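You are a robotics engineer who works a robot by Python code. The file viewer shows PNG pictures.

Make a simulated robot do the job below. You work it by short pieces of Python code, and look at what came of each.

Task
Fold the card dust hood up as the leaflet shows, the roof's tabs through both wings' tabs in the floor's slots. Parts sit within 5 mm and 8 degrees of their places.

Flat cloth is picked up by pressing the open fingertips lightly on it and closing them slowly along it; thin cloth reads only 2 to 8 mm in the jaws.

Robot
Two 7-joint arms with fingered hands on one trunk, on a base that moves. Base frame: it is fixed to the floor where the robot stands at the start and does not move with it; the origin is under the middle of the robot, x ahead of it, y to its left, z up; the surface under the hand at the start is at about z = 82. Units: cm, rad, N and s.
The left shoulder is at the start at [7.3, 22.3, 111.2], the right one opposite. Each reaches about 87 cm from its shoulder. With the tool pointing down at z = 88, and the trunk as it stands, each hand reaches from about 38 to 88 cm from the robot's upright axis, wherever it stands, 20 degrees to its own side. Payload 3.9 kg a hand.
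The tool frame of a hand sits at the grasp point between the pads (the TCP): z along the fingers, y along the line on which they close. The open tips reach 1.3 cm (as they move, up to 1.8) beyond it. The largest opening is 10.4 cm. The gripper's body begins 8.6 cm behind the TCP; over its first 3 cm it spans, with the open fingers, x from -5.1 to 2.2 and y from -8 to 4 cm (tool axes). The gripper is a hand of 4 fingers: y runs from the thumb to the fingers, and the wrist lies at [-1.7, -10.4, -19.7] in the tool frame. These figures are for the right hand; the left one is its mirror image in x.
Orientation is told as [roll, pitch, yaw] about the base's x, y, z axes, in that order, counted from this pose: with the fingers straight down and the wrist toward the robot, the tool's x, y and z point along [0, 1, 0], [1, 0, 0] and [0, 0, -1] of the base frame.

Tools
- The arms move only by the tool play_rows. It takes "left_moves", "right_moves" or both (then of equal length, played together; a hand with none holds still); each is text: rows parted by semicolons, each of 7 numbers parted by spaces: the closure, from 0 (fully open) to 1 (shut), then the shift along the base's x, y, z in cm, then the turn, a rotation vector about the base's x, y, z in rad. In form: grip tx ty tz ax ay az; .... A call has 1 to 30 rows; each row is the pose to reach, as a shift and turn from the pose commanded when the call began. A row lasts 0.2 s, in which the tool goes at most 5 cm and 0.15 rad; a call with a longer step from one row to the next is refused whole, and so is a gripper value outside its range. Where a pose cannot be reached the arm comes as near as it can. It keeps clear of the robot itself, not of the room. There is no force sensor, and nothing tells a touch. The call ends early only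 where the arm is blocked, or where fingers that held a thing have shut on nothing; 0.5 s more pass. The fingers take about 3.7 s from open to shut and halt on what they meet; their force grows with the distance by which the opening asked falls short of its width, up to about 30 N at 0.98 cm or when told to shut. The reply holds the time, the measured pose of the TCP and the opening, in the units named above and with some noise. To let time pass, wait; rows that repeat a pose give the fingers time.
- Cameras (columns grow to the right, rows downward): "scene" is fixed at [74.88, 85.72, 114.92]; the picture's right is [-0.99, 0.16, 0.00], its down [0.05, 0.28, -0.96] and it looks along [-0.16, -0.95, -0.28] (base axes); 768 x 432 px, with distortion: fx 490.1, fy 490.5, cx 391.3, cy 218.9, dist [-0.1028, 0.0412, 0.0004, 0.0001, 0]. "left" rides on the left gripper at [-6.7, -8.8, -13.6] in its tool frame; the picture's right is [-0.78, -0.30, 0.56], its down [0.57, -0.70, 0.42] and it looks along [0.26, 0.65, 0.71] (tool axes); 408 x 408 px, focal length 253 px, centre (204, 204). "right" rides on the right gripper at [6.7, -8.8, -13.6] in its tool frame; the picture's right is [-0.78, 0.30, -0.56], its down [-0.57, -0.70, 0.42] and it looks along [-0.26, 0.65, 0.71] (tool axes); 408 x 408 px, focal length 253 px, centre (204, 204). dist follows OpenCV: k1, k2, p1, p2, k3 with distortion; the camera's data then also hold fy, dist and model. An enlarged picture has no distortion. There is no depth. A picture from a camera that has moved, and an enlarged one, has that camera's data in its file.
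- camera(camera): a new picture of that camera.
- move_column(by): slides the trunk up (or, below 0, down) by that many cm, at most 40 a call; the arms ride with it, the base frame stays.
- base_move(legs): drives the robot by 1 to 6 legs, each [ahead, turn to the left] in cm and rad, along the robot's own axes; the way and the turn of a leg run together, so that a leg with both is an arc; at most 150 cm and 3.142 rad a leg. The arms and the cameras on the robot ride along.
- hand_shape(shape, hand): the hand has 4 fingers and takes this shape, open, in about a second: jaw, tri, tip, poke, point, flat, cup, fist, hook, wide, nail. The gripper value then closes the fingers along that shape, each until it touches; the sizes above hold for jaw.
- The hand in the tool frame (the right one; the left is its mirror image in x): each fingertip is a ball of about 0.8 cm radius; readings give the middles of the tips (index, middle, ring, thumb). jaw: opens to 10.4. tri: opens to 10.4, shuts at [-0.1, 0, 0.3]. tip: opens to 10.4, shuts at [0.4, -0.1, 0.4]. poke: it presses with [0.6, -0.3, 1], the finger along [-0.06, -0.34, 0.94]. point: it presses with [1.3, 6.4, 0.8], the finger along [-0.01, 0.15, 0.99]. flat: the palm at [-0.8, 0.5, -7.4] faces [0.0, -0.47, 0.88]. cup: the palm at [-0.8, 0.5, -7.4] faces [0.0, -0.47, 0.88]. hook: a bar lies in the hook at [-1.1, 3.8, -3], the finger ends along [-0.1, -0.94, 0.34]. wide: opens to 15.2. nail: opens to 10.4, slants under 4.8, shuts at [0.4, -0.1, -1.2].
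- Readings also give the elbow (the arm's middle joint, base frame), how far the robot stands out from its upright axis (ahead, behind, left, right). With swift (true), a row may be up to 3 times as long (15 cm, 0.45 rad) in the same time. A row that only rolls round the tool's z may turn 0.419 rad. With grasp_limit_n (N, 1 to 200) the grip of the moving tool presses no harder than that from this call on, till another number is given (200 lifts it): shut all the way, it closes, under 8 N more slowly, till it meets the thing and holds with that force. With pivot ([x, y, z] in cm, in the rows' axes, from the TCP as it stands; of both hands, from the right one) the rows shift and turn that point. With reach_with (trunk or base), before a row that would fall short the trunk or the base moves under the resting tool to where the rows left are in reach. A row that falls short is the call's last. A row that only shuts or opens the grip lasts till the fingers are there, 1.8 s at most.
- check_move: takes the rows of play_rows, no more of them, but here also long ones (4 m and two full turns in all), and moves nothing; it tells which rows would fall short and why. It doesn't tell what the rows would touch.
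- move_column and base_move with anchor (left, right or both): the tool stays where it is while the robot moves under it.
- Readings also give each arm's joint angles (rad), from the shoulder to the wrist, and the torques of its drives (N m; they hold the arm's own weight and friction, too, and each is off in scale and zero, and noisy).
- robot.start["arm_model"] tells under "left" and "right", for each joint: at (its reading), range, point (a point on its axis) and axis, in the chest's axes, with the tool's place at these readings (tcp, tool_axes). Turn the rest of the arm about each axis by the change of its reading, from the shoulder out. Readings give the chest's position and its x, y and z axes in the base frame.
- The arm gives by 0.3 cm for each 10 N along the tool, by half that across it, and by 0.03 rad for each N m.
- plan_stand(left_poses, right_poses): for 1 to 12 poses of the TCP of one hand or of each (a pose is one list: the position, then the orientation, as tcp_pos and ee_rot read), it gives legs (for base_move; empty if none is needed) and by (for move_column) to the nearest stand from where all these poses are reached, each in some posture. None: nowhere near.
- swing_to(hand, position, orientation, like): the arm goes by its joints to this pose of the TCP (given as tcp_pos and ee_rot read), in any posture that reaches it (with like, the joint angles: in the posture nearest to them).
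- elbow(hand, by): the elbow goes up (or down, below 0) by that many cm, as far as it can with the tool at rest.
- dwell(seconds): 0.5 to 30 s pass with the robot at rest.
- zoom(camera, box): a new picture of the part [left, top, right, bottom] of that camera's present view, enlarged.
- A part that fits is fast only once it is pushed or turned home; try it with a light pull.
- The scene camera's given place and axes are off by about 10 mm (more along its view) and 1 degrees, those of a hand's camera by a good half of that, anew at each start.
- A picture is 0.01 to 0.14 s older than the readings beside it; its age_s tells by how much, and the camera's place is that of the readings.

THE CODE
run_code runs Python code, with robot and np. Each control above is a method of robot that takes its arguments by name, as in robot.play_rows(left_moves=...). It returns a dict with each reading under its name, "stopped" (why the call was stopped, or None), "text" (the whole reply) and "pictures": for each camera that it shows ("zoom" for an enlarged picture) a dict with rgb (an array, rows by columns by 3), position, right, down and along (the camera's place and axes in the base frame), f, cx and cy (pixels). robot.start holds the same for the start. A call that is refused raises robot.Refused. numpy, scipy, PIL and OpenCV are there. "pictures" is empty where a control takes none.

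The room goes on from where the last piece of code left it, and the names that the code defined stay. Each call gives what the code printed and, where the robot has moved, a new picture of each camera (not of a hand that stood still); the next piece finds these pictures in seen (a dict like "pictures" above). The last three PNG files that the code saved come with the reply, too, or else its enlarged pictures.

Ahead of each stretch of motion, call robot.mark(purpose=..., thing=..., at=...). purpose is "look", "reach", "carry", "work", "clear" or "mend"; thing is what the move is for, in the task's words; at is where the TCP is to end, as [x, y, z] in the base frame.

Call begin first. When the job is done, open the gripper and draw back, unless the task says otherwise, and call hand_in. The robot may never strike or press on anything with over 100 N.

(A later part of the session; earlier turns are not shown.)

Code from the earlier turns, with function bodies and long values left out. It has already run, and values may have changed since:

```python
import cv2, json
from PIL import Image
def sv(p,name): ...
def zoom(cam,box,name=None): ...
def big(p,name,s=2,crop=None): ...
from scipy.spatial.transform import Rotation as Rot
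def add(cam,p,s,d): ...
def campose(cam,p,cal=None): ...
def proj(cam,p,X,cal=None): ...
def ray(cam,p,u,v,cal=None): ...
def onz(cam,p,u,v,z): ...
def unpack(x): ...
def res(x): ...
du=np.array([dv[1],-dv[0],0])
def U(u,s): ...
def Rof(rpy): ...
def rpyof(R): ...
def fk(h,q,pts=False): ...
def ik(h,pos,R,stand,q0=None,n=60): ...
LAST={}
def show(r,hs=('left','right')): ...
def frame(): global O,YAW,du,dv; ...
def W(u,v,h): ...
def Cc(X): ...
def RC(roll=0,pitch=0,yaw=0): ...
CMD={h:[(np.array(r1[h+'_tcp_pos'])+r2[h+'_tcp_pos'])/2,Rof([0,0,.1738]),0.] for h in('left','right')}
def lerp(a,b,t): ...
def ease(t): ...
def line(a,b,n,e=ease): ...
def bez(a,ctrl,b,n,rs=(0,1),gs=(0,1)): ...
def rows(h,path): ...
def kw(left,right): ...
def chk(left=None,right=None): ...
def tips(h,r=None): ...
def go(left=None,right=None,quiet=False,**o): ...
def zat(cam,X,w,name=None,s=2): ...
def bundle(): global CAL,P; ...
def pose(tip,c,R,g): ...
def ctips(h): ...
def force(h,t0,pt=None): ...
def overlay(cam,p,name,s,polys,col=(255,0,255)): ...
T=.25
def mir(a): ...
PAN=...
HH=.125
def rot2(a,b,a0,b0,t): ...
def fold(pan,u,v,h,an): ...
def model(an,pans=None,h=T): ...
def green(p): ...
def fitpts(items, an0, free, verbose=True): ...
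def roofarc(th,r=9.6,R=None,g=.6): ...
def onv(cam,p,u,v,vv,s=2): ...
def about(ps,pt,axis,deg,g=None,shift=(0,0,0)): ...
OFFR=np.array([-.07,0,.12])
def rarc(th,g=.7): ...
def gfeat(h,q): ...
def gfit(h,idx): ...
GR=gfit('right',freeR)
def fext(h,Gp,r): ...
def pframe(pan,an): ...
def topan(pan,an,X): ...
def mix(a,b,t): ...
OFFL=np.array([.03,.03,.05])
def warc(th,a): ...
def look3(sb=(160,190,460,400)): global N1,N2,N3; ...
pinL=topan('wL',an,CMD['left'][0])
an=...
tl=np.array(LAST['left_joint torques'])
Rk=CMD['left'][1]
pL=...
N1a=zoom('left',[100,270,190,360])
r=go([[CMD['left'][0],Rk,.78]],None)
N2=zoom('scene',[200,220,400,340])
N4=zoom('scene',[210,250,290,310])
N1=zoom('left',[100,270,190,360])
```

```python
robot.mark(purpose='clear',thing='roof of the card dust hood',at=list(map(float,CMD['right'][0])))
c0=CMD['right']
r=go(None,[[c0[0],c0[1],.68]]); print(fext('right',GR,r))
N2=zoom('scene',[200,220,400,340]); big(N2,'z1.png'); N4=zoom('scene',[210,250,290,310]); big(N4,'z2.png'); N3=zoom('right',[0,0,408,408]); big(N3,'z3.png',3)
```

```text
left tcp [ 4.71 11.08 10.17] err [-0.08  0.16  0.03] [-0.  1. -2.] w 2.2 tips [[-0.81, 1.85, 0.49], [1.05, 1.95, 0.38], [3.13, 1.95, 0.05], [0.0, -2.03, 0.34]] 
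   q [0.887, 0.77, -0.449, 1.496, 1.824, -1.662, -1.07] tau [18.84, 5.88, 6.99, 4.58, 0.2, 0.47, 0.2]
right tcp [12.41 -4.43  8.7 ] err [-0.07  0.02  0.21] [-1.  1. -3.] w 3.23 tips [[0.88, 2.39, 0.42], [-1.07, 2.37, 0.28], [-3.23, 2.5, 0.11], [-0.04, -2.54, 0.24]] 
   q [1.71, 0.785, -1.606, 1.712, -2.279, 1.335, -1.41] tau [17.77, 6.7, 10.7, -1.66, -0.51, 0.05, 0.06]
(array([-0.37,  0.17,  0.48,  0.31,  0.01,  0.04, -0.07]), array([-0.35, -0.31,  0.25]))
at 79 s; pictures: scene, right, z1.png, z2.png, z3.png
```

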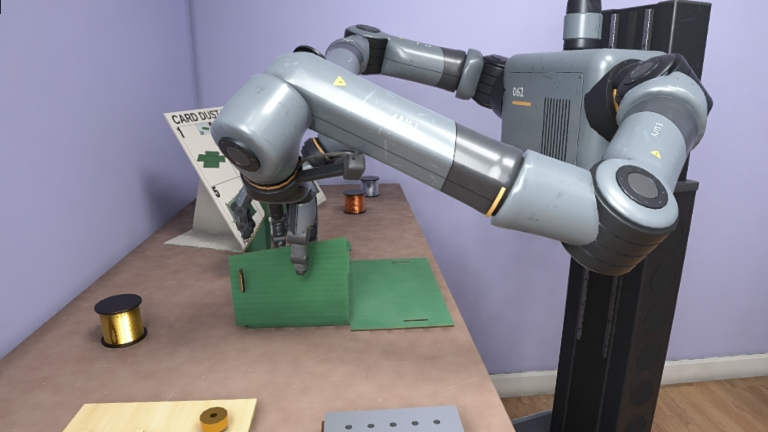

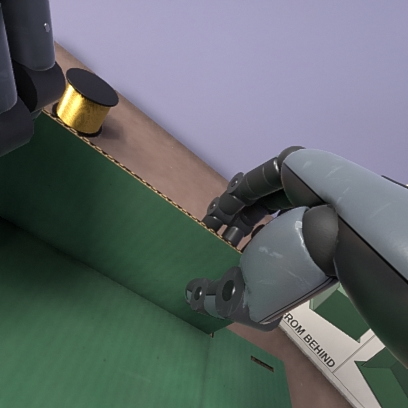

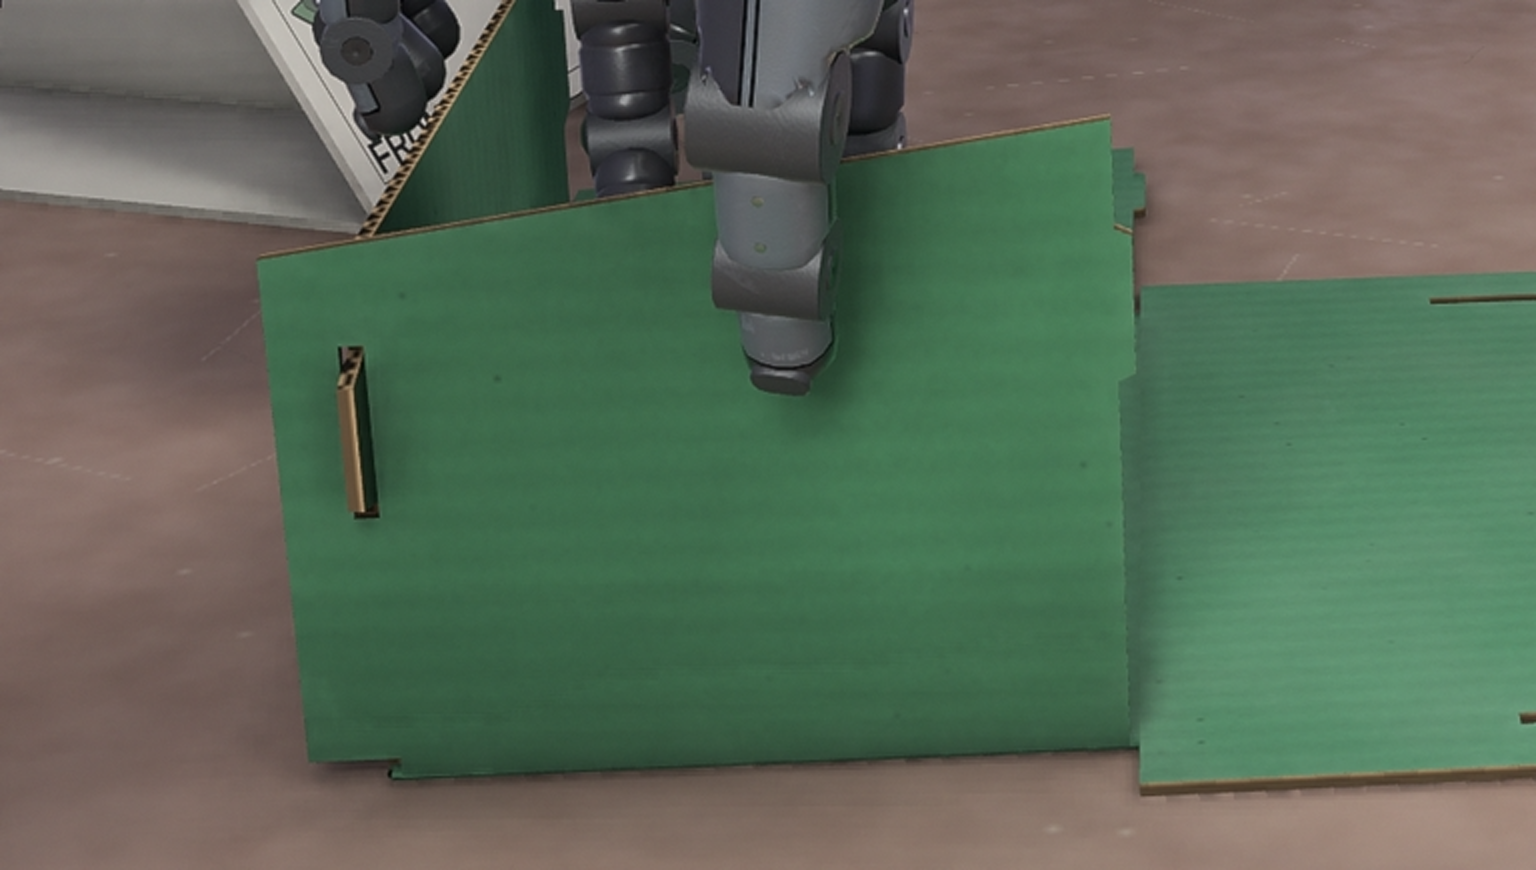

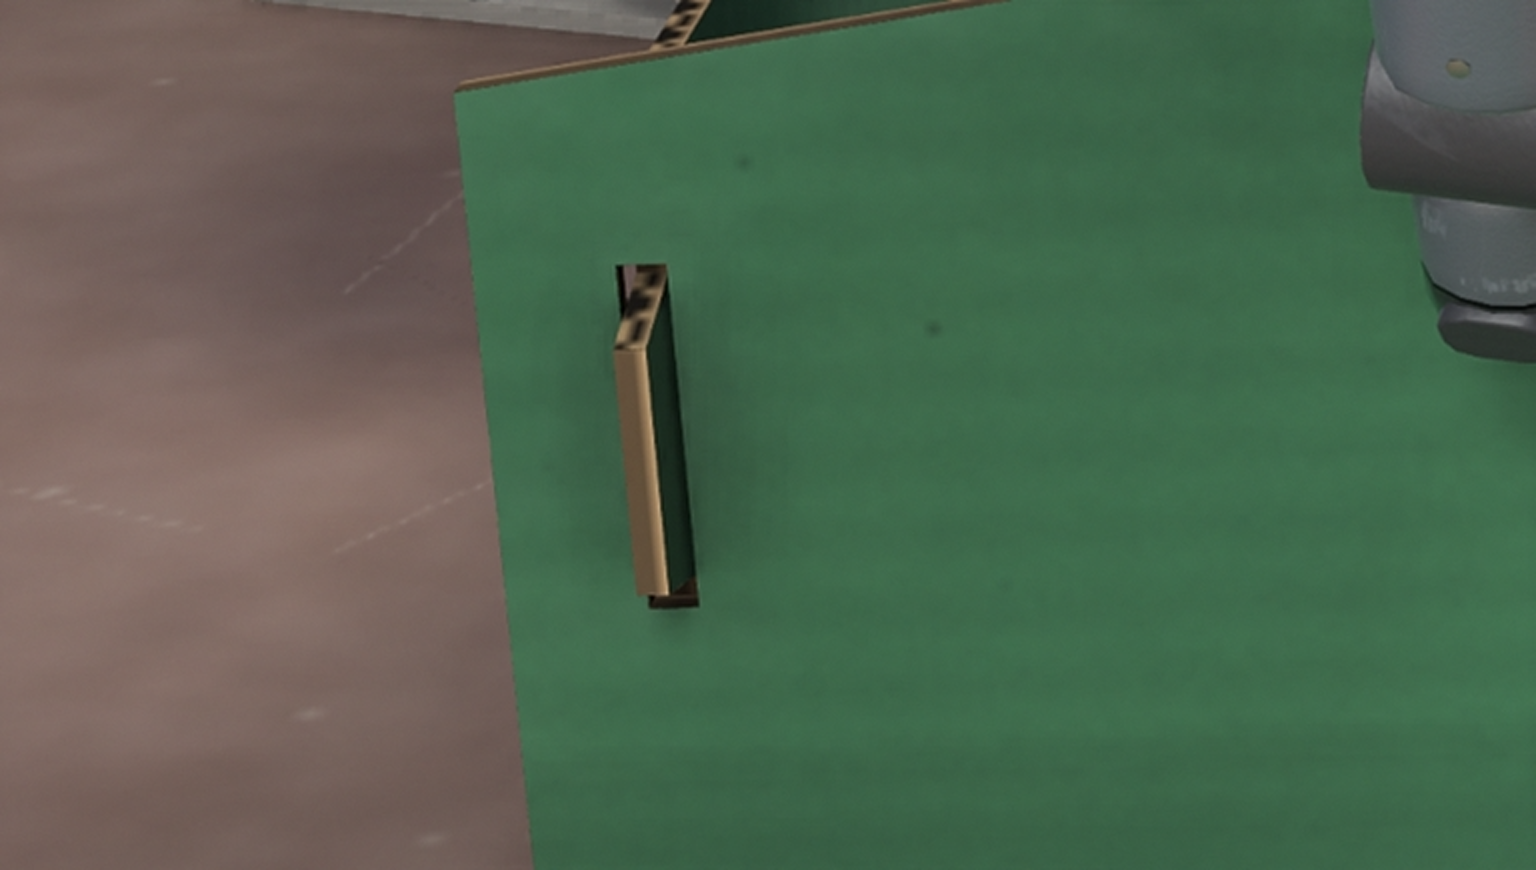

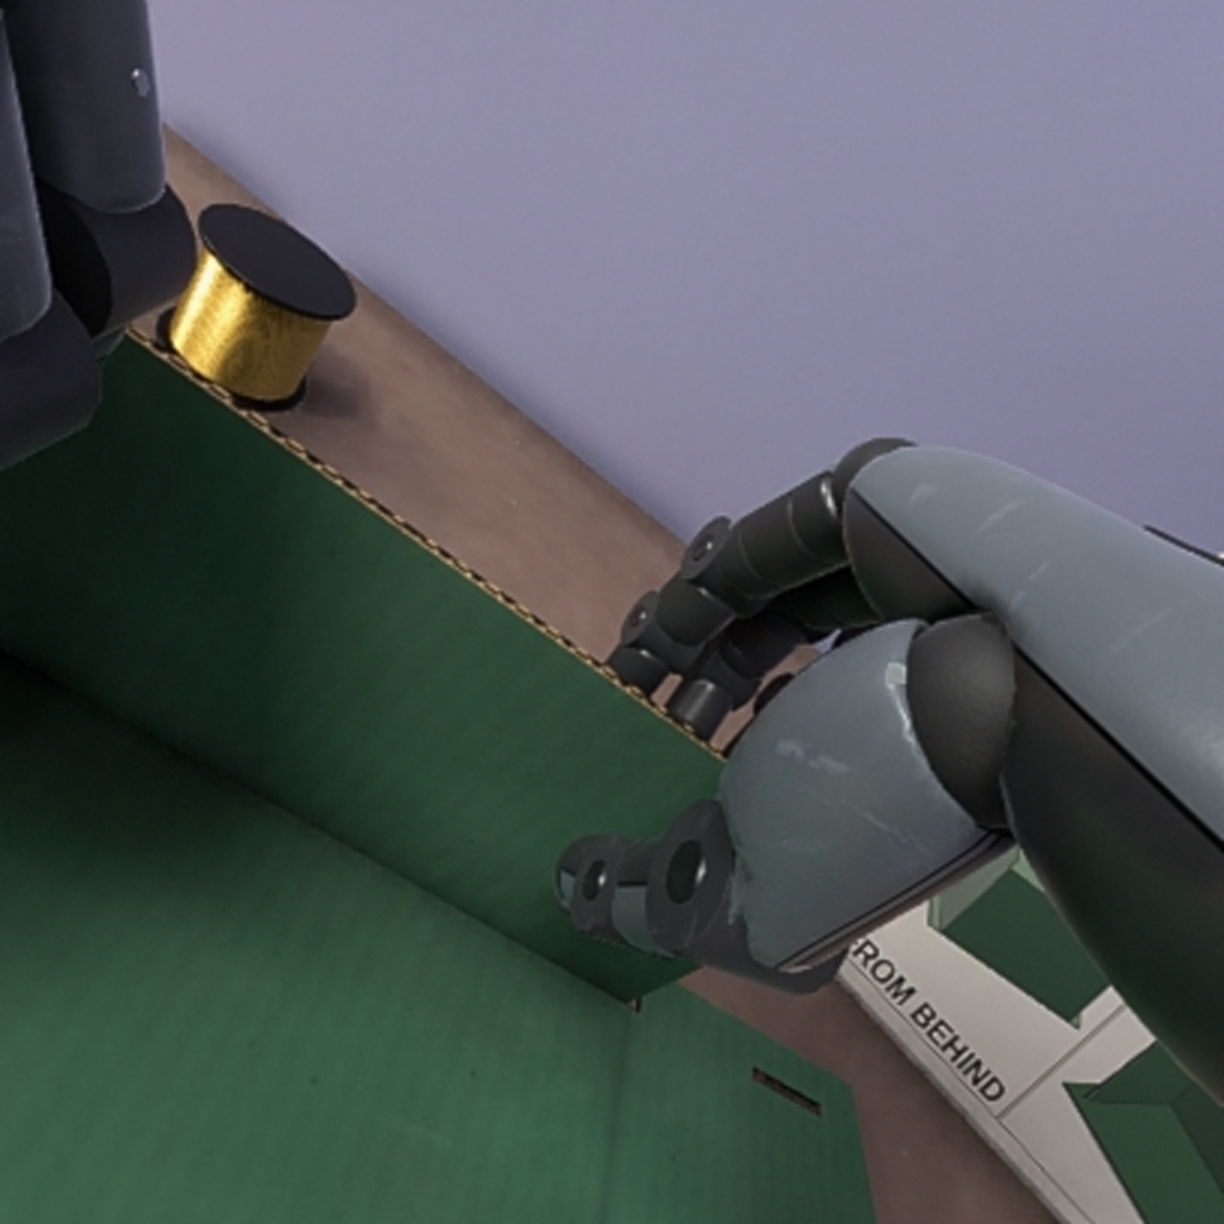

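```python
an=fitpts([('scene',N4,2,'roof',(22.19,11.91,0),(614,350)),('scene',N4,2,'roof',(19.81,11.91,0),(637,596)),('scene',N4,2,'roof',(19.81,11.91,T),(669,595)),('scene',N4,2,'wL',(15.52,21.45,0),(454,94)),('scene',N4,2,'wL',(14.235,19.7,0),(615,266)),('scene',N4,2,'wL',(13.81,19.7,0),(666,264)),('scene',N4,2,'wL',(14.235,16.32,0),(648,608)),('scene',N4,2,'wL',(13.81,16.32,0),(700,606)),('scene',N2,2,'wL',(.2,23.63,0),(1110,119)),('scene',N2,2,'wL',(15.52,11.42,0),(308,762)),('scene',N2,2,'floor',(0,12.85,T),(1141,785)),('scene',N2,2,'wR',(.2,-23.63,T),(1134,148))],an,['u','v','yaw','roof','wL'])
fR=np.array([-1.05,2.95,.42]); uF=8.0; rF=12.6-(uF-.2)*.1423
Rh=RC(0,30,-82+an['yaw']); hk=[fold('wR',uF,-(11.03+rF+1.9),1.25,an)-OFFR-Rh@fR,Rh,.6]
gl=[fold('roof',22.55,4,.42,an)-OFFL,RC(0,-10,an['yaw']),.7]
c0=CMD['right'][0]; l0=CMD['left'][0]
pR=bez(CMD['right'],[c0+[0,0,7.5],c0+[0,-2,8],hk[0]+[0,0,14],hk[0]+[0,0,6]],hk,26,rs=(.25,.95),gs=(.3,.6))
pL=[list(CMD['left'])]*5+bez(CMD['left'],[l0+[0,0,8],l0+[0,1,8],gl[0]+[0,0,10],gl[0]+[0,0,8]],gl,25,rs=(.2,.82),gs=(.0,.3))
def steps(h,pa):
    q=[CMD[h]]+pa; return max(np.linalg.norm(b[0]-a[0]) for a,b in zip(q,q[1:])),max(Rot.from_matrix(b[1]@a[1].T).magnitude() for a,b in zip(q,q[1:]))
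print(steps('left',pL),steps('right',pR))
from matplotlib.path import Path as MP
def dpanel(pan,a,X):
    q=topan(pan,a,X); pl=np.array(PAN[pan][0],np.float32); d=cv2.pointPolygonTest(pl,(float(q[0]),float(q[1])),True)
    return np.hypot(max(0,-d),max(0,abs(q[2]-HH)-HH))
def balls(h,g):
    y=6-5.1*g; m=-1 if h=='left' else 1
    return [((m*.9,y,.4),.9),((-m*1.05,y,.4),.9),((-m*3.2,y,.1),.9),((0,-y,.3),1.0),((m*.9,y+.9,-1.3),1.1),((-m*3.3,y+.9,-1.6),1.1),((0,-y-.7,-1.7),1.2)]
def clear(h,pa,a):
    return [round(min(dpanel(k,a,p+R@np.array(b))-rr for b,rr in balls(h,g) for k in PAN),1) for p,R,g in pa]
print(np.array(clear('left',pL,an))); print(np.array(clear('right',pR,an)))
chk(pL,pR)
```

```text
{'u': -1.387, 'v': -0.041, 'yaw': -0.978, 'roof': 90.146, 'h': 0, 'back': 0, 'floor': 0, 'wL': 90.051} res [ 0.48  0.79  0.64 -0.62 -1.31 -0.59 -0.38 -1.87  1.03  0.5  -0.55  0.72  1.29  0.54 -1.16  0.69  0.28  0.21  0.19 -0.28 -0.49 -0.5  -0.13  0.88]
(np.float64(1.262421037759765), 0.15877188550728658) (np.float64(2.081501016720975), 0.13773890102221223)
Traceback (most recent call last):
  File "code50", line 11, in <module>
    from matplotlib.path import Path as MP
ModuleNotFoundError: No module named 'matplotlib'
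at 79 s; pictures: none, as the robot has not moved
```

```python
pL=[list(CMD['left'])]*5+bez(CMD['left'],[l0+[0,0,8],l0+[0,1,8],gl[0]+[0,0,10],gl[0]+[0,0,8]],gl,25,rs=(.17,.85),gs=(.0,.3))
def dpanel(pan,a,X):
    q=topan(pan,a,X); pl=np.array(PAN[pan][0],np.float32); d=cv2.pointPolygonTest(pl,(float(q[0]),float(q[1])),True)
    return np.hypot(max(0,-d),max(0,abs(q[2]-HH)-HH))
def balls(h,g):
    y=6-5.1*g; m=-1 if h=='left' else 1
    return [((m*.9,y,.4),.9),((-m*1.05,y,.4),.9),((-m*3.2,y,.1),.9),((0,-y,.3),1.0),((m*.9,y+.9,-1.3),1.1),((-m*3.3,y+.9,-1.6),1.1),((0,-y-.7,-1.7),1.2)]
def clear(h,pa,a):
    return np.array([round(min(dpanel(k,a,p+R@np.array(b))-rr for b,rr in balls(h,g) for k in PAN),1) for p,R,g in pa])
print(steps('left',pL),clear('left',pL,an)); print(clear('right',pR,an))
chk(pL,pR)
```

```text
(np.float64(1.262421037759765), 0.14483581778416035) [0.9 0.9 0.9 0.9 0.9 0.9 1.  1.  1.1 1.3 1.8 2.4 2.9 3.4 3.7 4.  4.2 4.5 4.8 5.1 4.8 4.  3.2 2.3 1.6 1.2 1.1 1.1 1.1 1.1]
[1.3 1.3 1.3 1.3 1.3 1.6 2.1 2.8 3.5 4.  4.  4.  4.4 5.5 6.8 7.8 8.1 7.1 5.7 4.5 3.3 2.4 1.8 1.4 1.2 1.2]
every row is in reach
left fingertips at the last pose, as now bent (base frame): [[85.3, 16.2, 90.5], [85.5, 18.1, 90.5], [85.7, 20.1, 90.8], [81.6, 17.4, 89.9]]
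right fingertips at the last pose, as now bent (base frame): [[77.1, -10.0, 83.4], [75.1, -10.2, 83.5], [73.0, -10.4, 83.7], [76.0, -5.9, 86.0]]
at 79 s; pictures: scene
```

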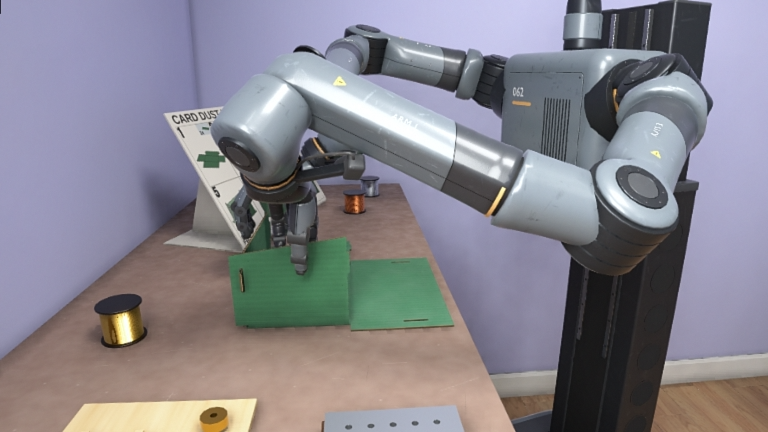

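```python
robot.mark(purpose='reach',thing='right wing of the card dust hood',at=list(map(float,hk[0])))
r=go(pL,pR)
if not r['stopped']:
    print([topan('roof',an,t) for t in tips('left')])
    r=go([[gl[0],gl[1],1.]],None)
print(ctips('right'),ctips('left')); look3((200,200,460,346))
```

```text
left tcp [12.42  3.93  8.69] err [0.05 0.23 0.1 ] [ 4.  0. -7.] w 3.03 tips [[-0.86, 2.28, 0.42], [1.07, 2.29, 0.4], [3.15, 2.39, 0.08], [-0.07, -2.42, 0.37]] 
   q [0.801, 0.693, -0.819, 1.911, 0.476, -1.271, 0.873] tau [16.38, 3.8, 7.95, 5.19, -1.26, 0.53, 0.29]
right tcp [  7.01 -22.06   3.12] err [-0.01  0.07  0.15] [-1. -0.  0.] w 4.13 tips [[0.95, 2.77, 0.47], [-1.02, 2.85, 0.26], [-3.17, 2.94, 0.11], [0.06, -2.91, 0.26]] 
   q [1.422, 1.272, -1.539, 1.735, -1.525, 1.382, -0.703] tau [15.84, 6.09, 10.05, -1.13, 0.4, 0.12, 0.07]
[array([22.57,  3.32, -1.92]), array([22.6 ,  5.25, -1.94]), array([22.94,  7.33, -2.  ]), array([21.82,  4.15,  2.72])]
left tcp [12.42  3.93  8.66] err [0.05 0.23 0.07] [ 0.  3. -1.] w 0.04 tips [[-0.63, 0.53, 0.42], [0.98, 0.5, 0.27], [2.93, 0.23, 0.02], [0.01, -0.92, 0.21]] 
   q [0.803, 0.691, -0.819, 1.909, 0.473, -1.276, 0.88] tau [17.07, 2.69, 7.92, 4.9, -1.43, 0.6, 0.28]
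right tcp [  7.01 -22.06   3.11] err [-0.01  0.07  0.14] [-1. -0.  0.] w 4.13 tips [[0.95, 2.77, 0.47], [-1.02, 2.85, 0.26], [-3.17, 2.94, 0.11], [0.06, -2.91, 0.26]] 
   q [1.422, 1.272, -1.539, 1.735, -1.525, 1.382, -0.703] tau [15.63, 6.22, 10.29, -0.78, 0.49, 0.09, 0.0]
[[  8.22 -24.1    1.32]
 [  6.29 -24.51   1.46]
 [  4.17 -24.93   1.55]
 [  6.75 -19.43   4.34]] [[13.    3.28  8.34]
 [12.98  4.9   8.48]
 [12.7   6.85  8.68]
 [11.55  3.95  8.3 ]]
at 88 s; pictures: scene, right, left, z1.png, z2.png, z3.png
```

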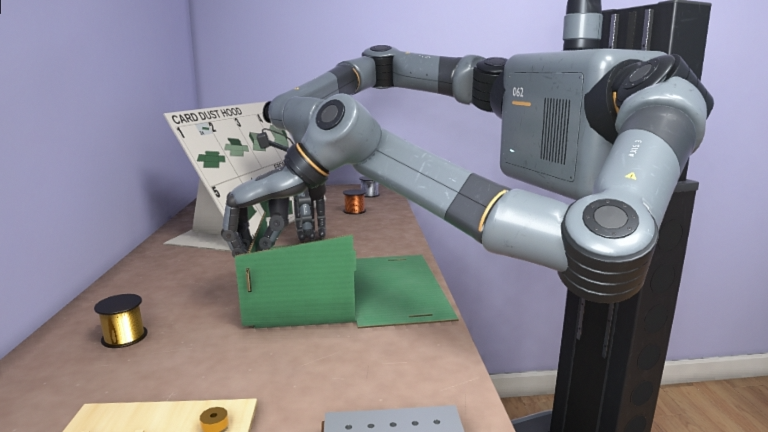

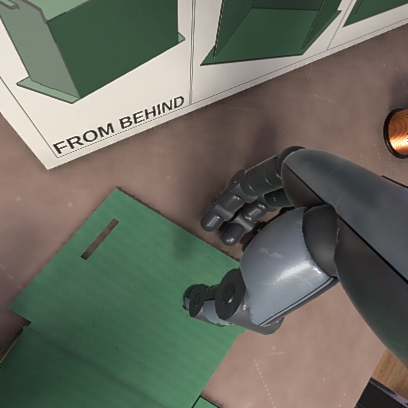

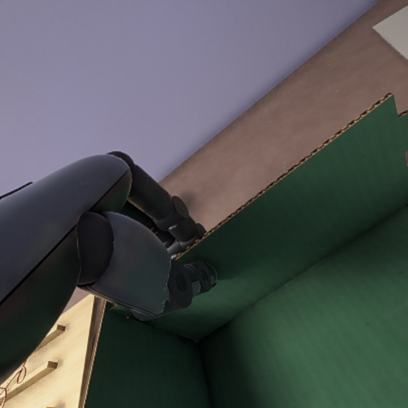

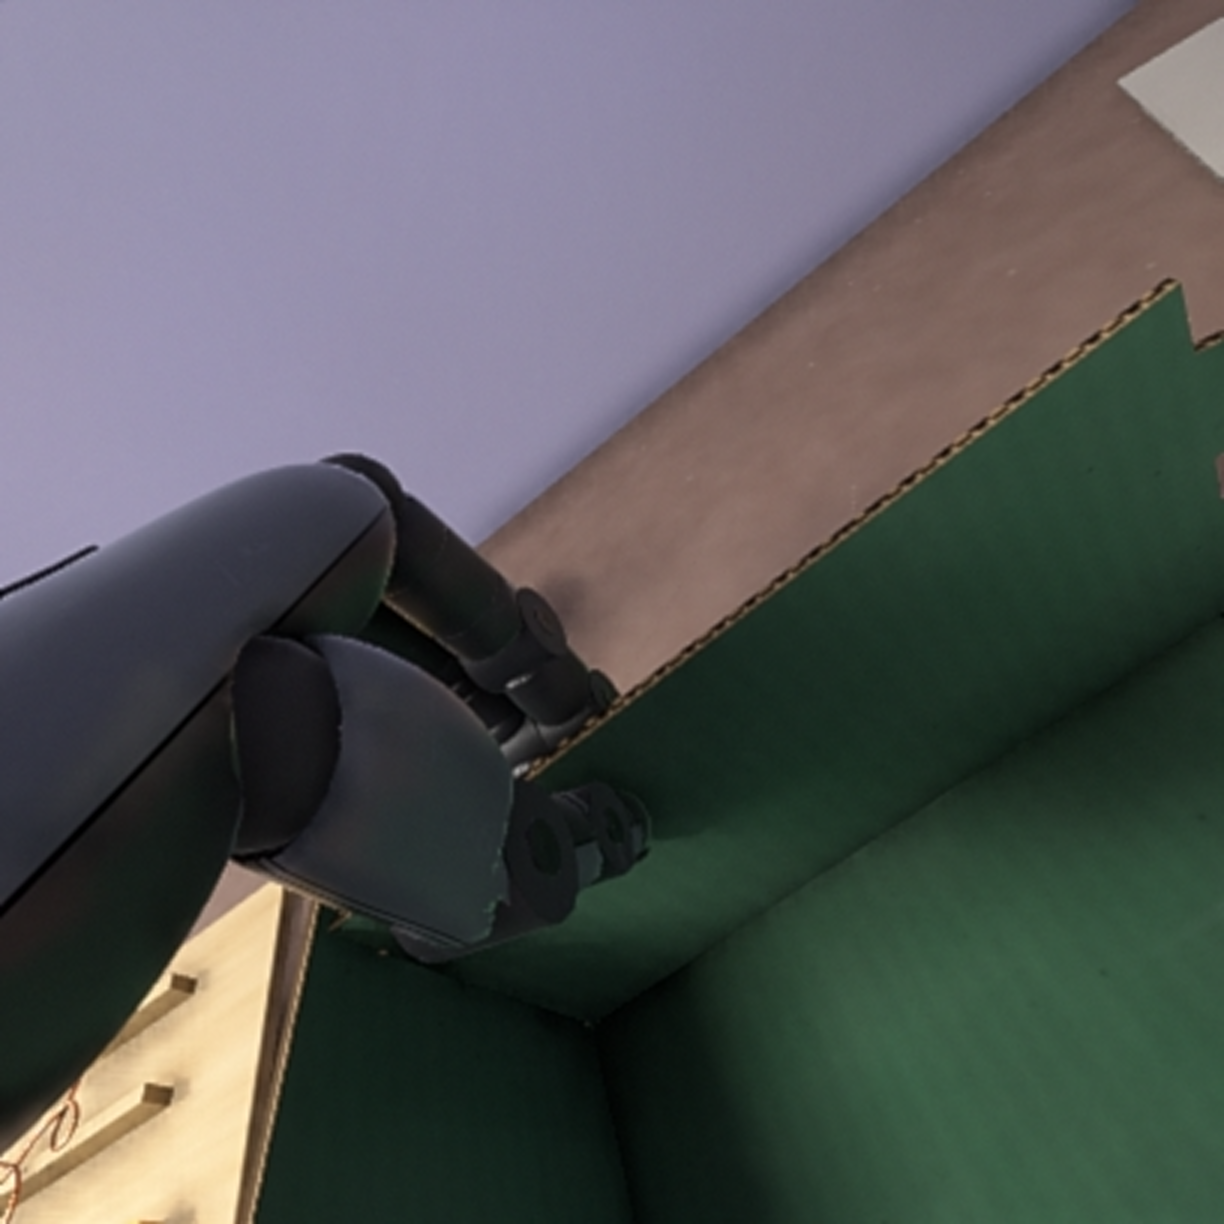

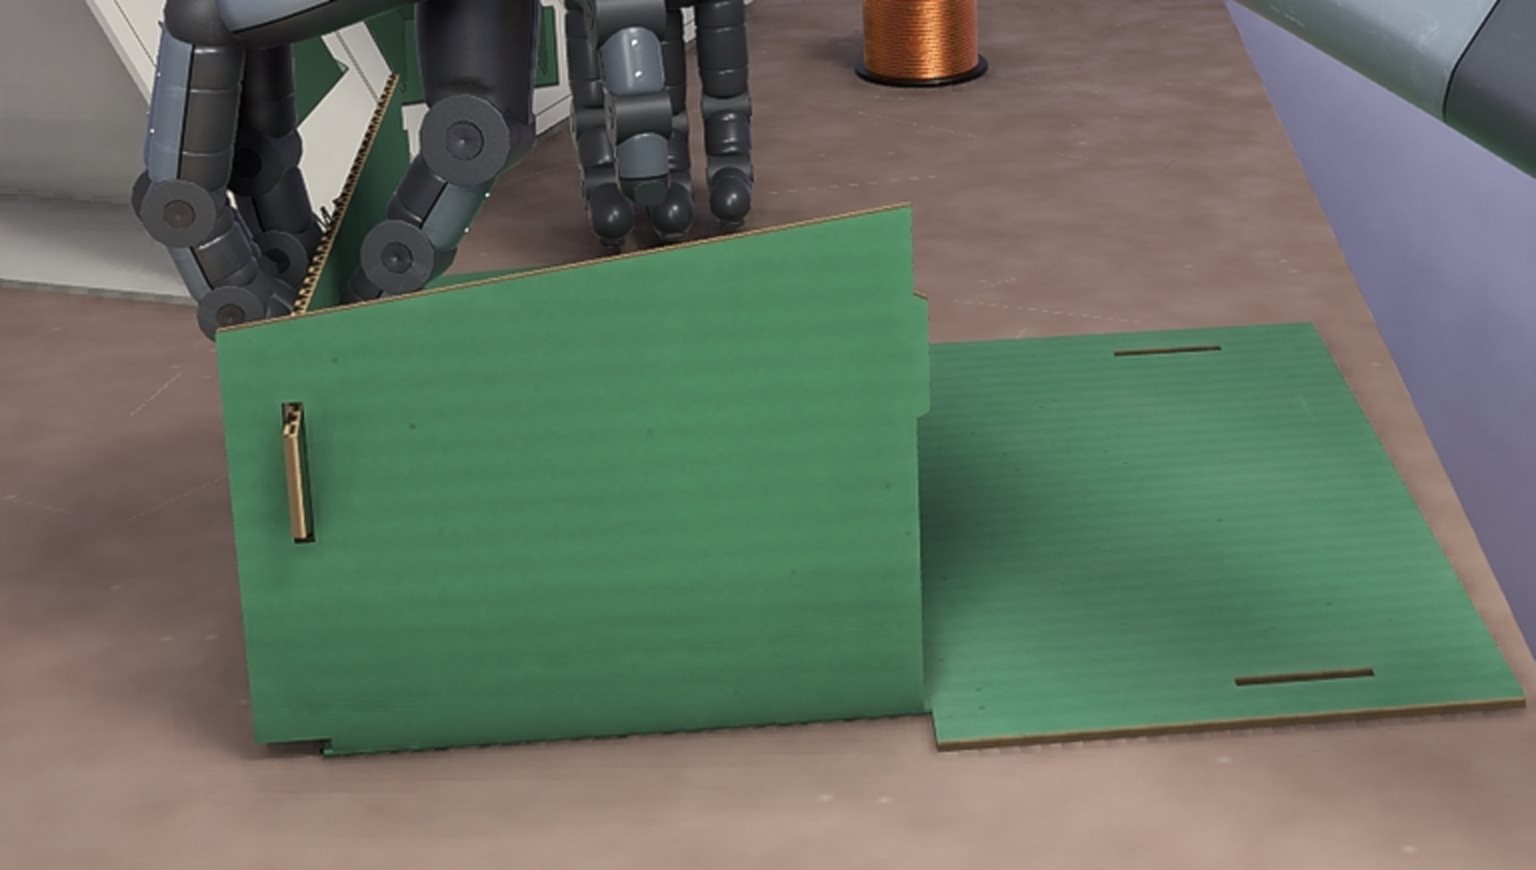

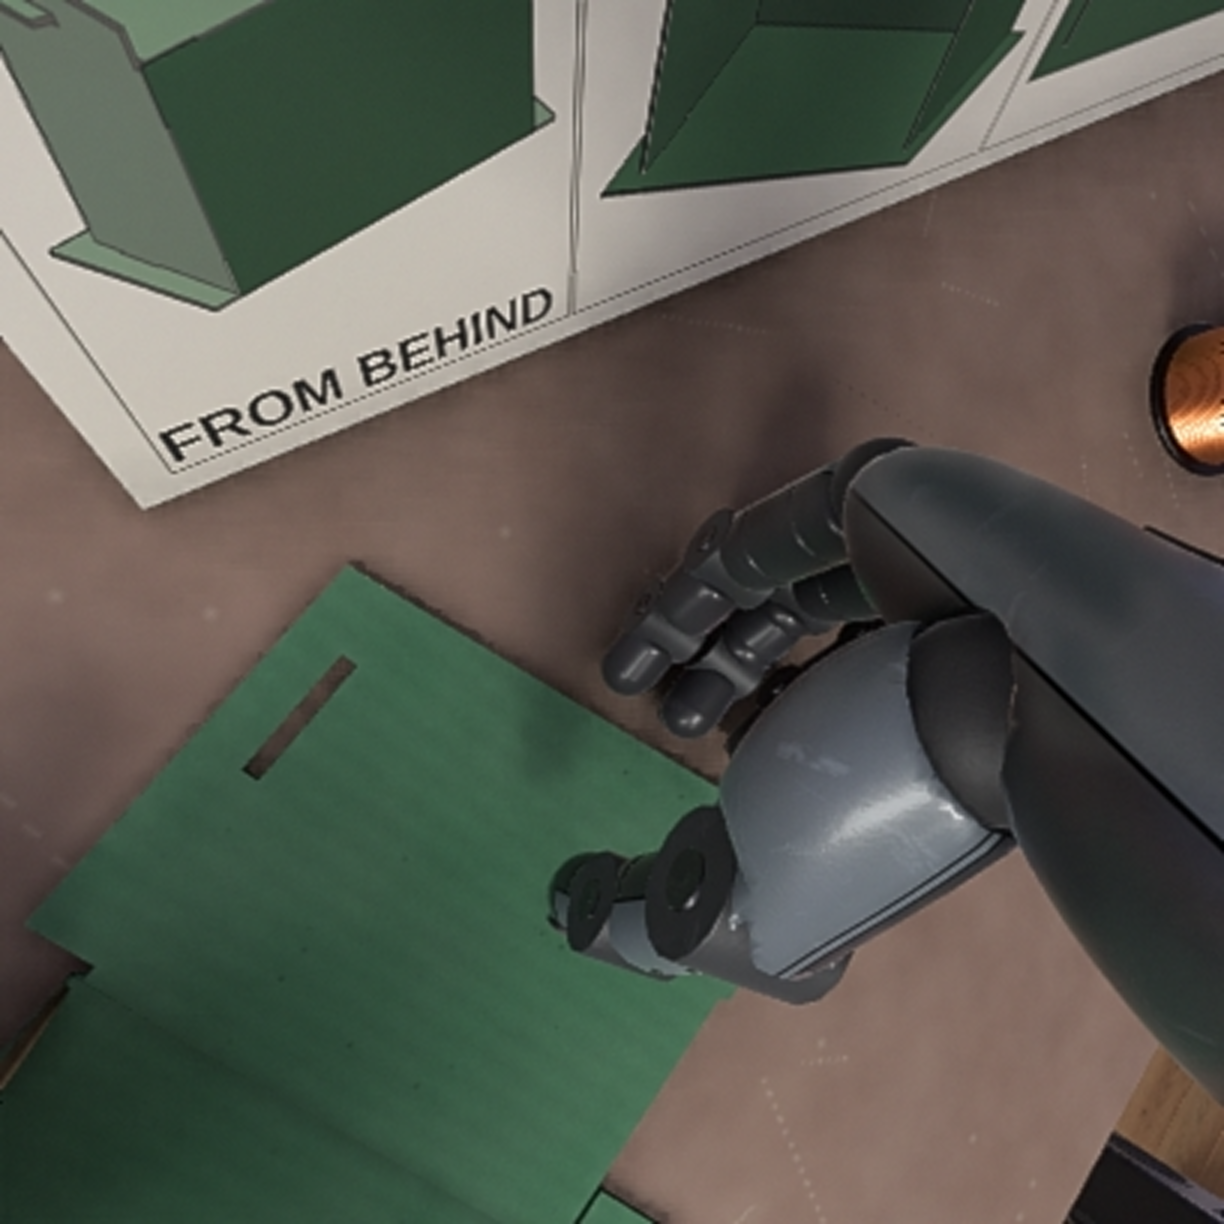

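```python
an=fitpts([('scene',N2,2,'wL',(15.52,21.45,0),(216,332)),('scene',N2,2,'wL',(.2,23.63,0),(910,206)),('scene',N2,2,'wL',(15.52,11.42,0),(255,743)),('scene',N2,2,'floor',(0,12.85,T),(936,742)),('scene',N2,2,'floor',(-14,12.85,T),(1526,698)),('scene',N2,2,'floor',(-14,-12.85,T),(1311,322)),('scene',N2,2,'roof',(24.2,-10.84,T),(399,74))],dict(an,roof=90.1,wL=90.05),['u','v','yaw','back'])
print(fitpts([('right',N3,3,'wR',(15.52,-21.45,T),(350,563)),('right',N3,3,'wR',(15.52,-11.42,T),(24,925)),('right',N3,3,'floor',(0,-12.85,T),(604,1189))],an,['u','v','yaw']))
pinL=topan('roof',an,CMD['left'][0]); print(pinL)
anD=dict(an); fe=fold('floor',-14,0,0,an); axv=-np.array(fold('floor',0,1,0,an)-fold('floor',0,0,0,an))
G2=list(CMD['left']); tl=np.array(LAST['left_joint torques'])
pL=[about(G2,fe,axv,6.0*ease((i+1)/7),shift=du*1.0*ease((i+1)/7)) for i in range(7)]
robot.mark(purpose='work',thing='right wing of the card dust hood',at=list(map(float,pL[-1][0])))
r=go(pL,None); print(ctips('right')); look3((200,200,460,346))
```

```text
{'u': -1.576, 'v': -0.844, 'yaw': 2.466, 'roof': 90.1, 'h': 0, 'back': 0.063, 'floor': 0, 'wL': 90.05} res [-0.64 -0.02  0.34 -0.06  0.16 -0.41  0.55 -0.5  -0.24  0.49  0.03  0.36 -0.22  0.23]
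{'u': -1.521, 'v': -0.764, 'yaw': 2.586, 'roof': 90.1, 'h': 0, 'back': 0.063, 'floor': 0, 'wL': 90.05} res [-0.41 -0.19  0.09 -0.31  0.47  0.59]
{'u': -1.521, 'v': -0.764, 'yaw': 2.586, 'roof': 90.1, 'h': 0, 'back': 0.063, 'floor': 0, 'wL': 90.05}
[22.48  3.93  0.01]
left tcp [12.36  3.64 11.33] err [ 0.05 -0.01 -0.16] [-1.  3. -2.] w 0.01 tips [[-0.63, 0.53, 0.42], [1.07, 0.41, 0.27], [2.93, 0.23, 0.02], [0.01, -0.92, 0.21]] 
   q [0.792, 0.719, -0.808, 1.977, 0.398, -1.251, 0.918] tau [17.2, 2.84, 7.82, 4.36, -1.35, 0.6, 0.21]
right tcp [  7.01 -22.05   3.12] err [-0.01  0.08  0.15] [-1. -0.  0.] w 4.13 tips [[0.95, 2.77, 0.47], [-1.02, 2.85, 0.26], [-3.17, 2.94, 0.11], [0.06, -2.91, 0.26]] 
   q [1.422, 1.272, -1.539, 1.735, -1.525, 1.382, -0.703] tau [15.48, 6.41, 10.17, -0.72, 0.39, 0.11, 0.13]
[[  8.22 -24.09   1.33]
 [  6.29 -24.5    1.47]
 [  4.17 -24.92   1.56]
 [  6.75 -19.42   4.35]]
at 90 s; pictures: scene, left, z1.png, z2.png, z3.png
```

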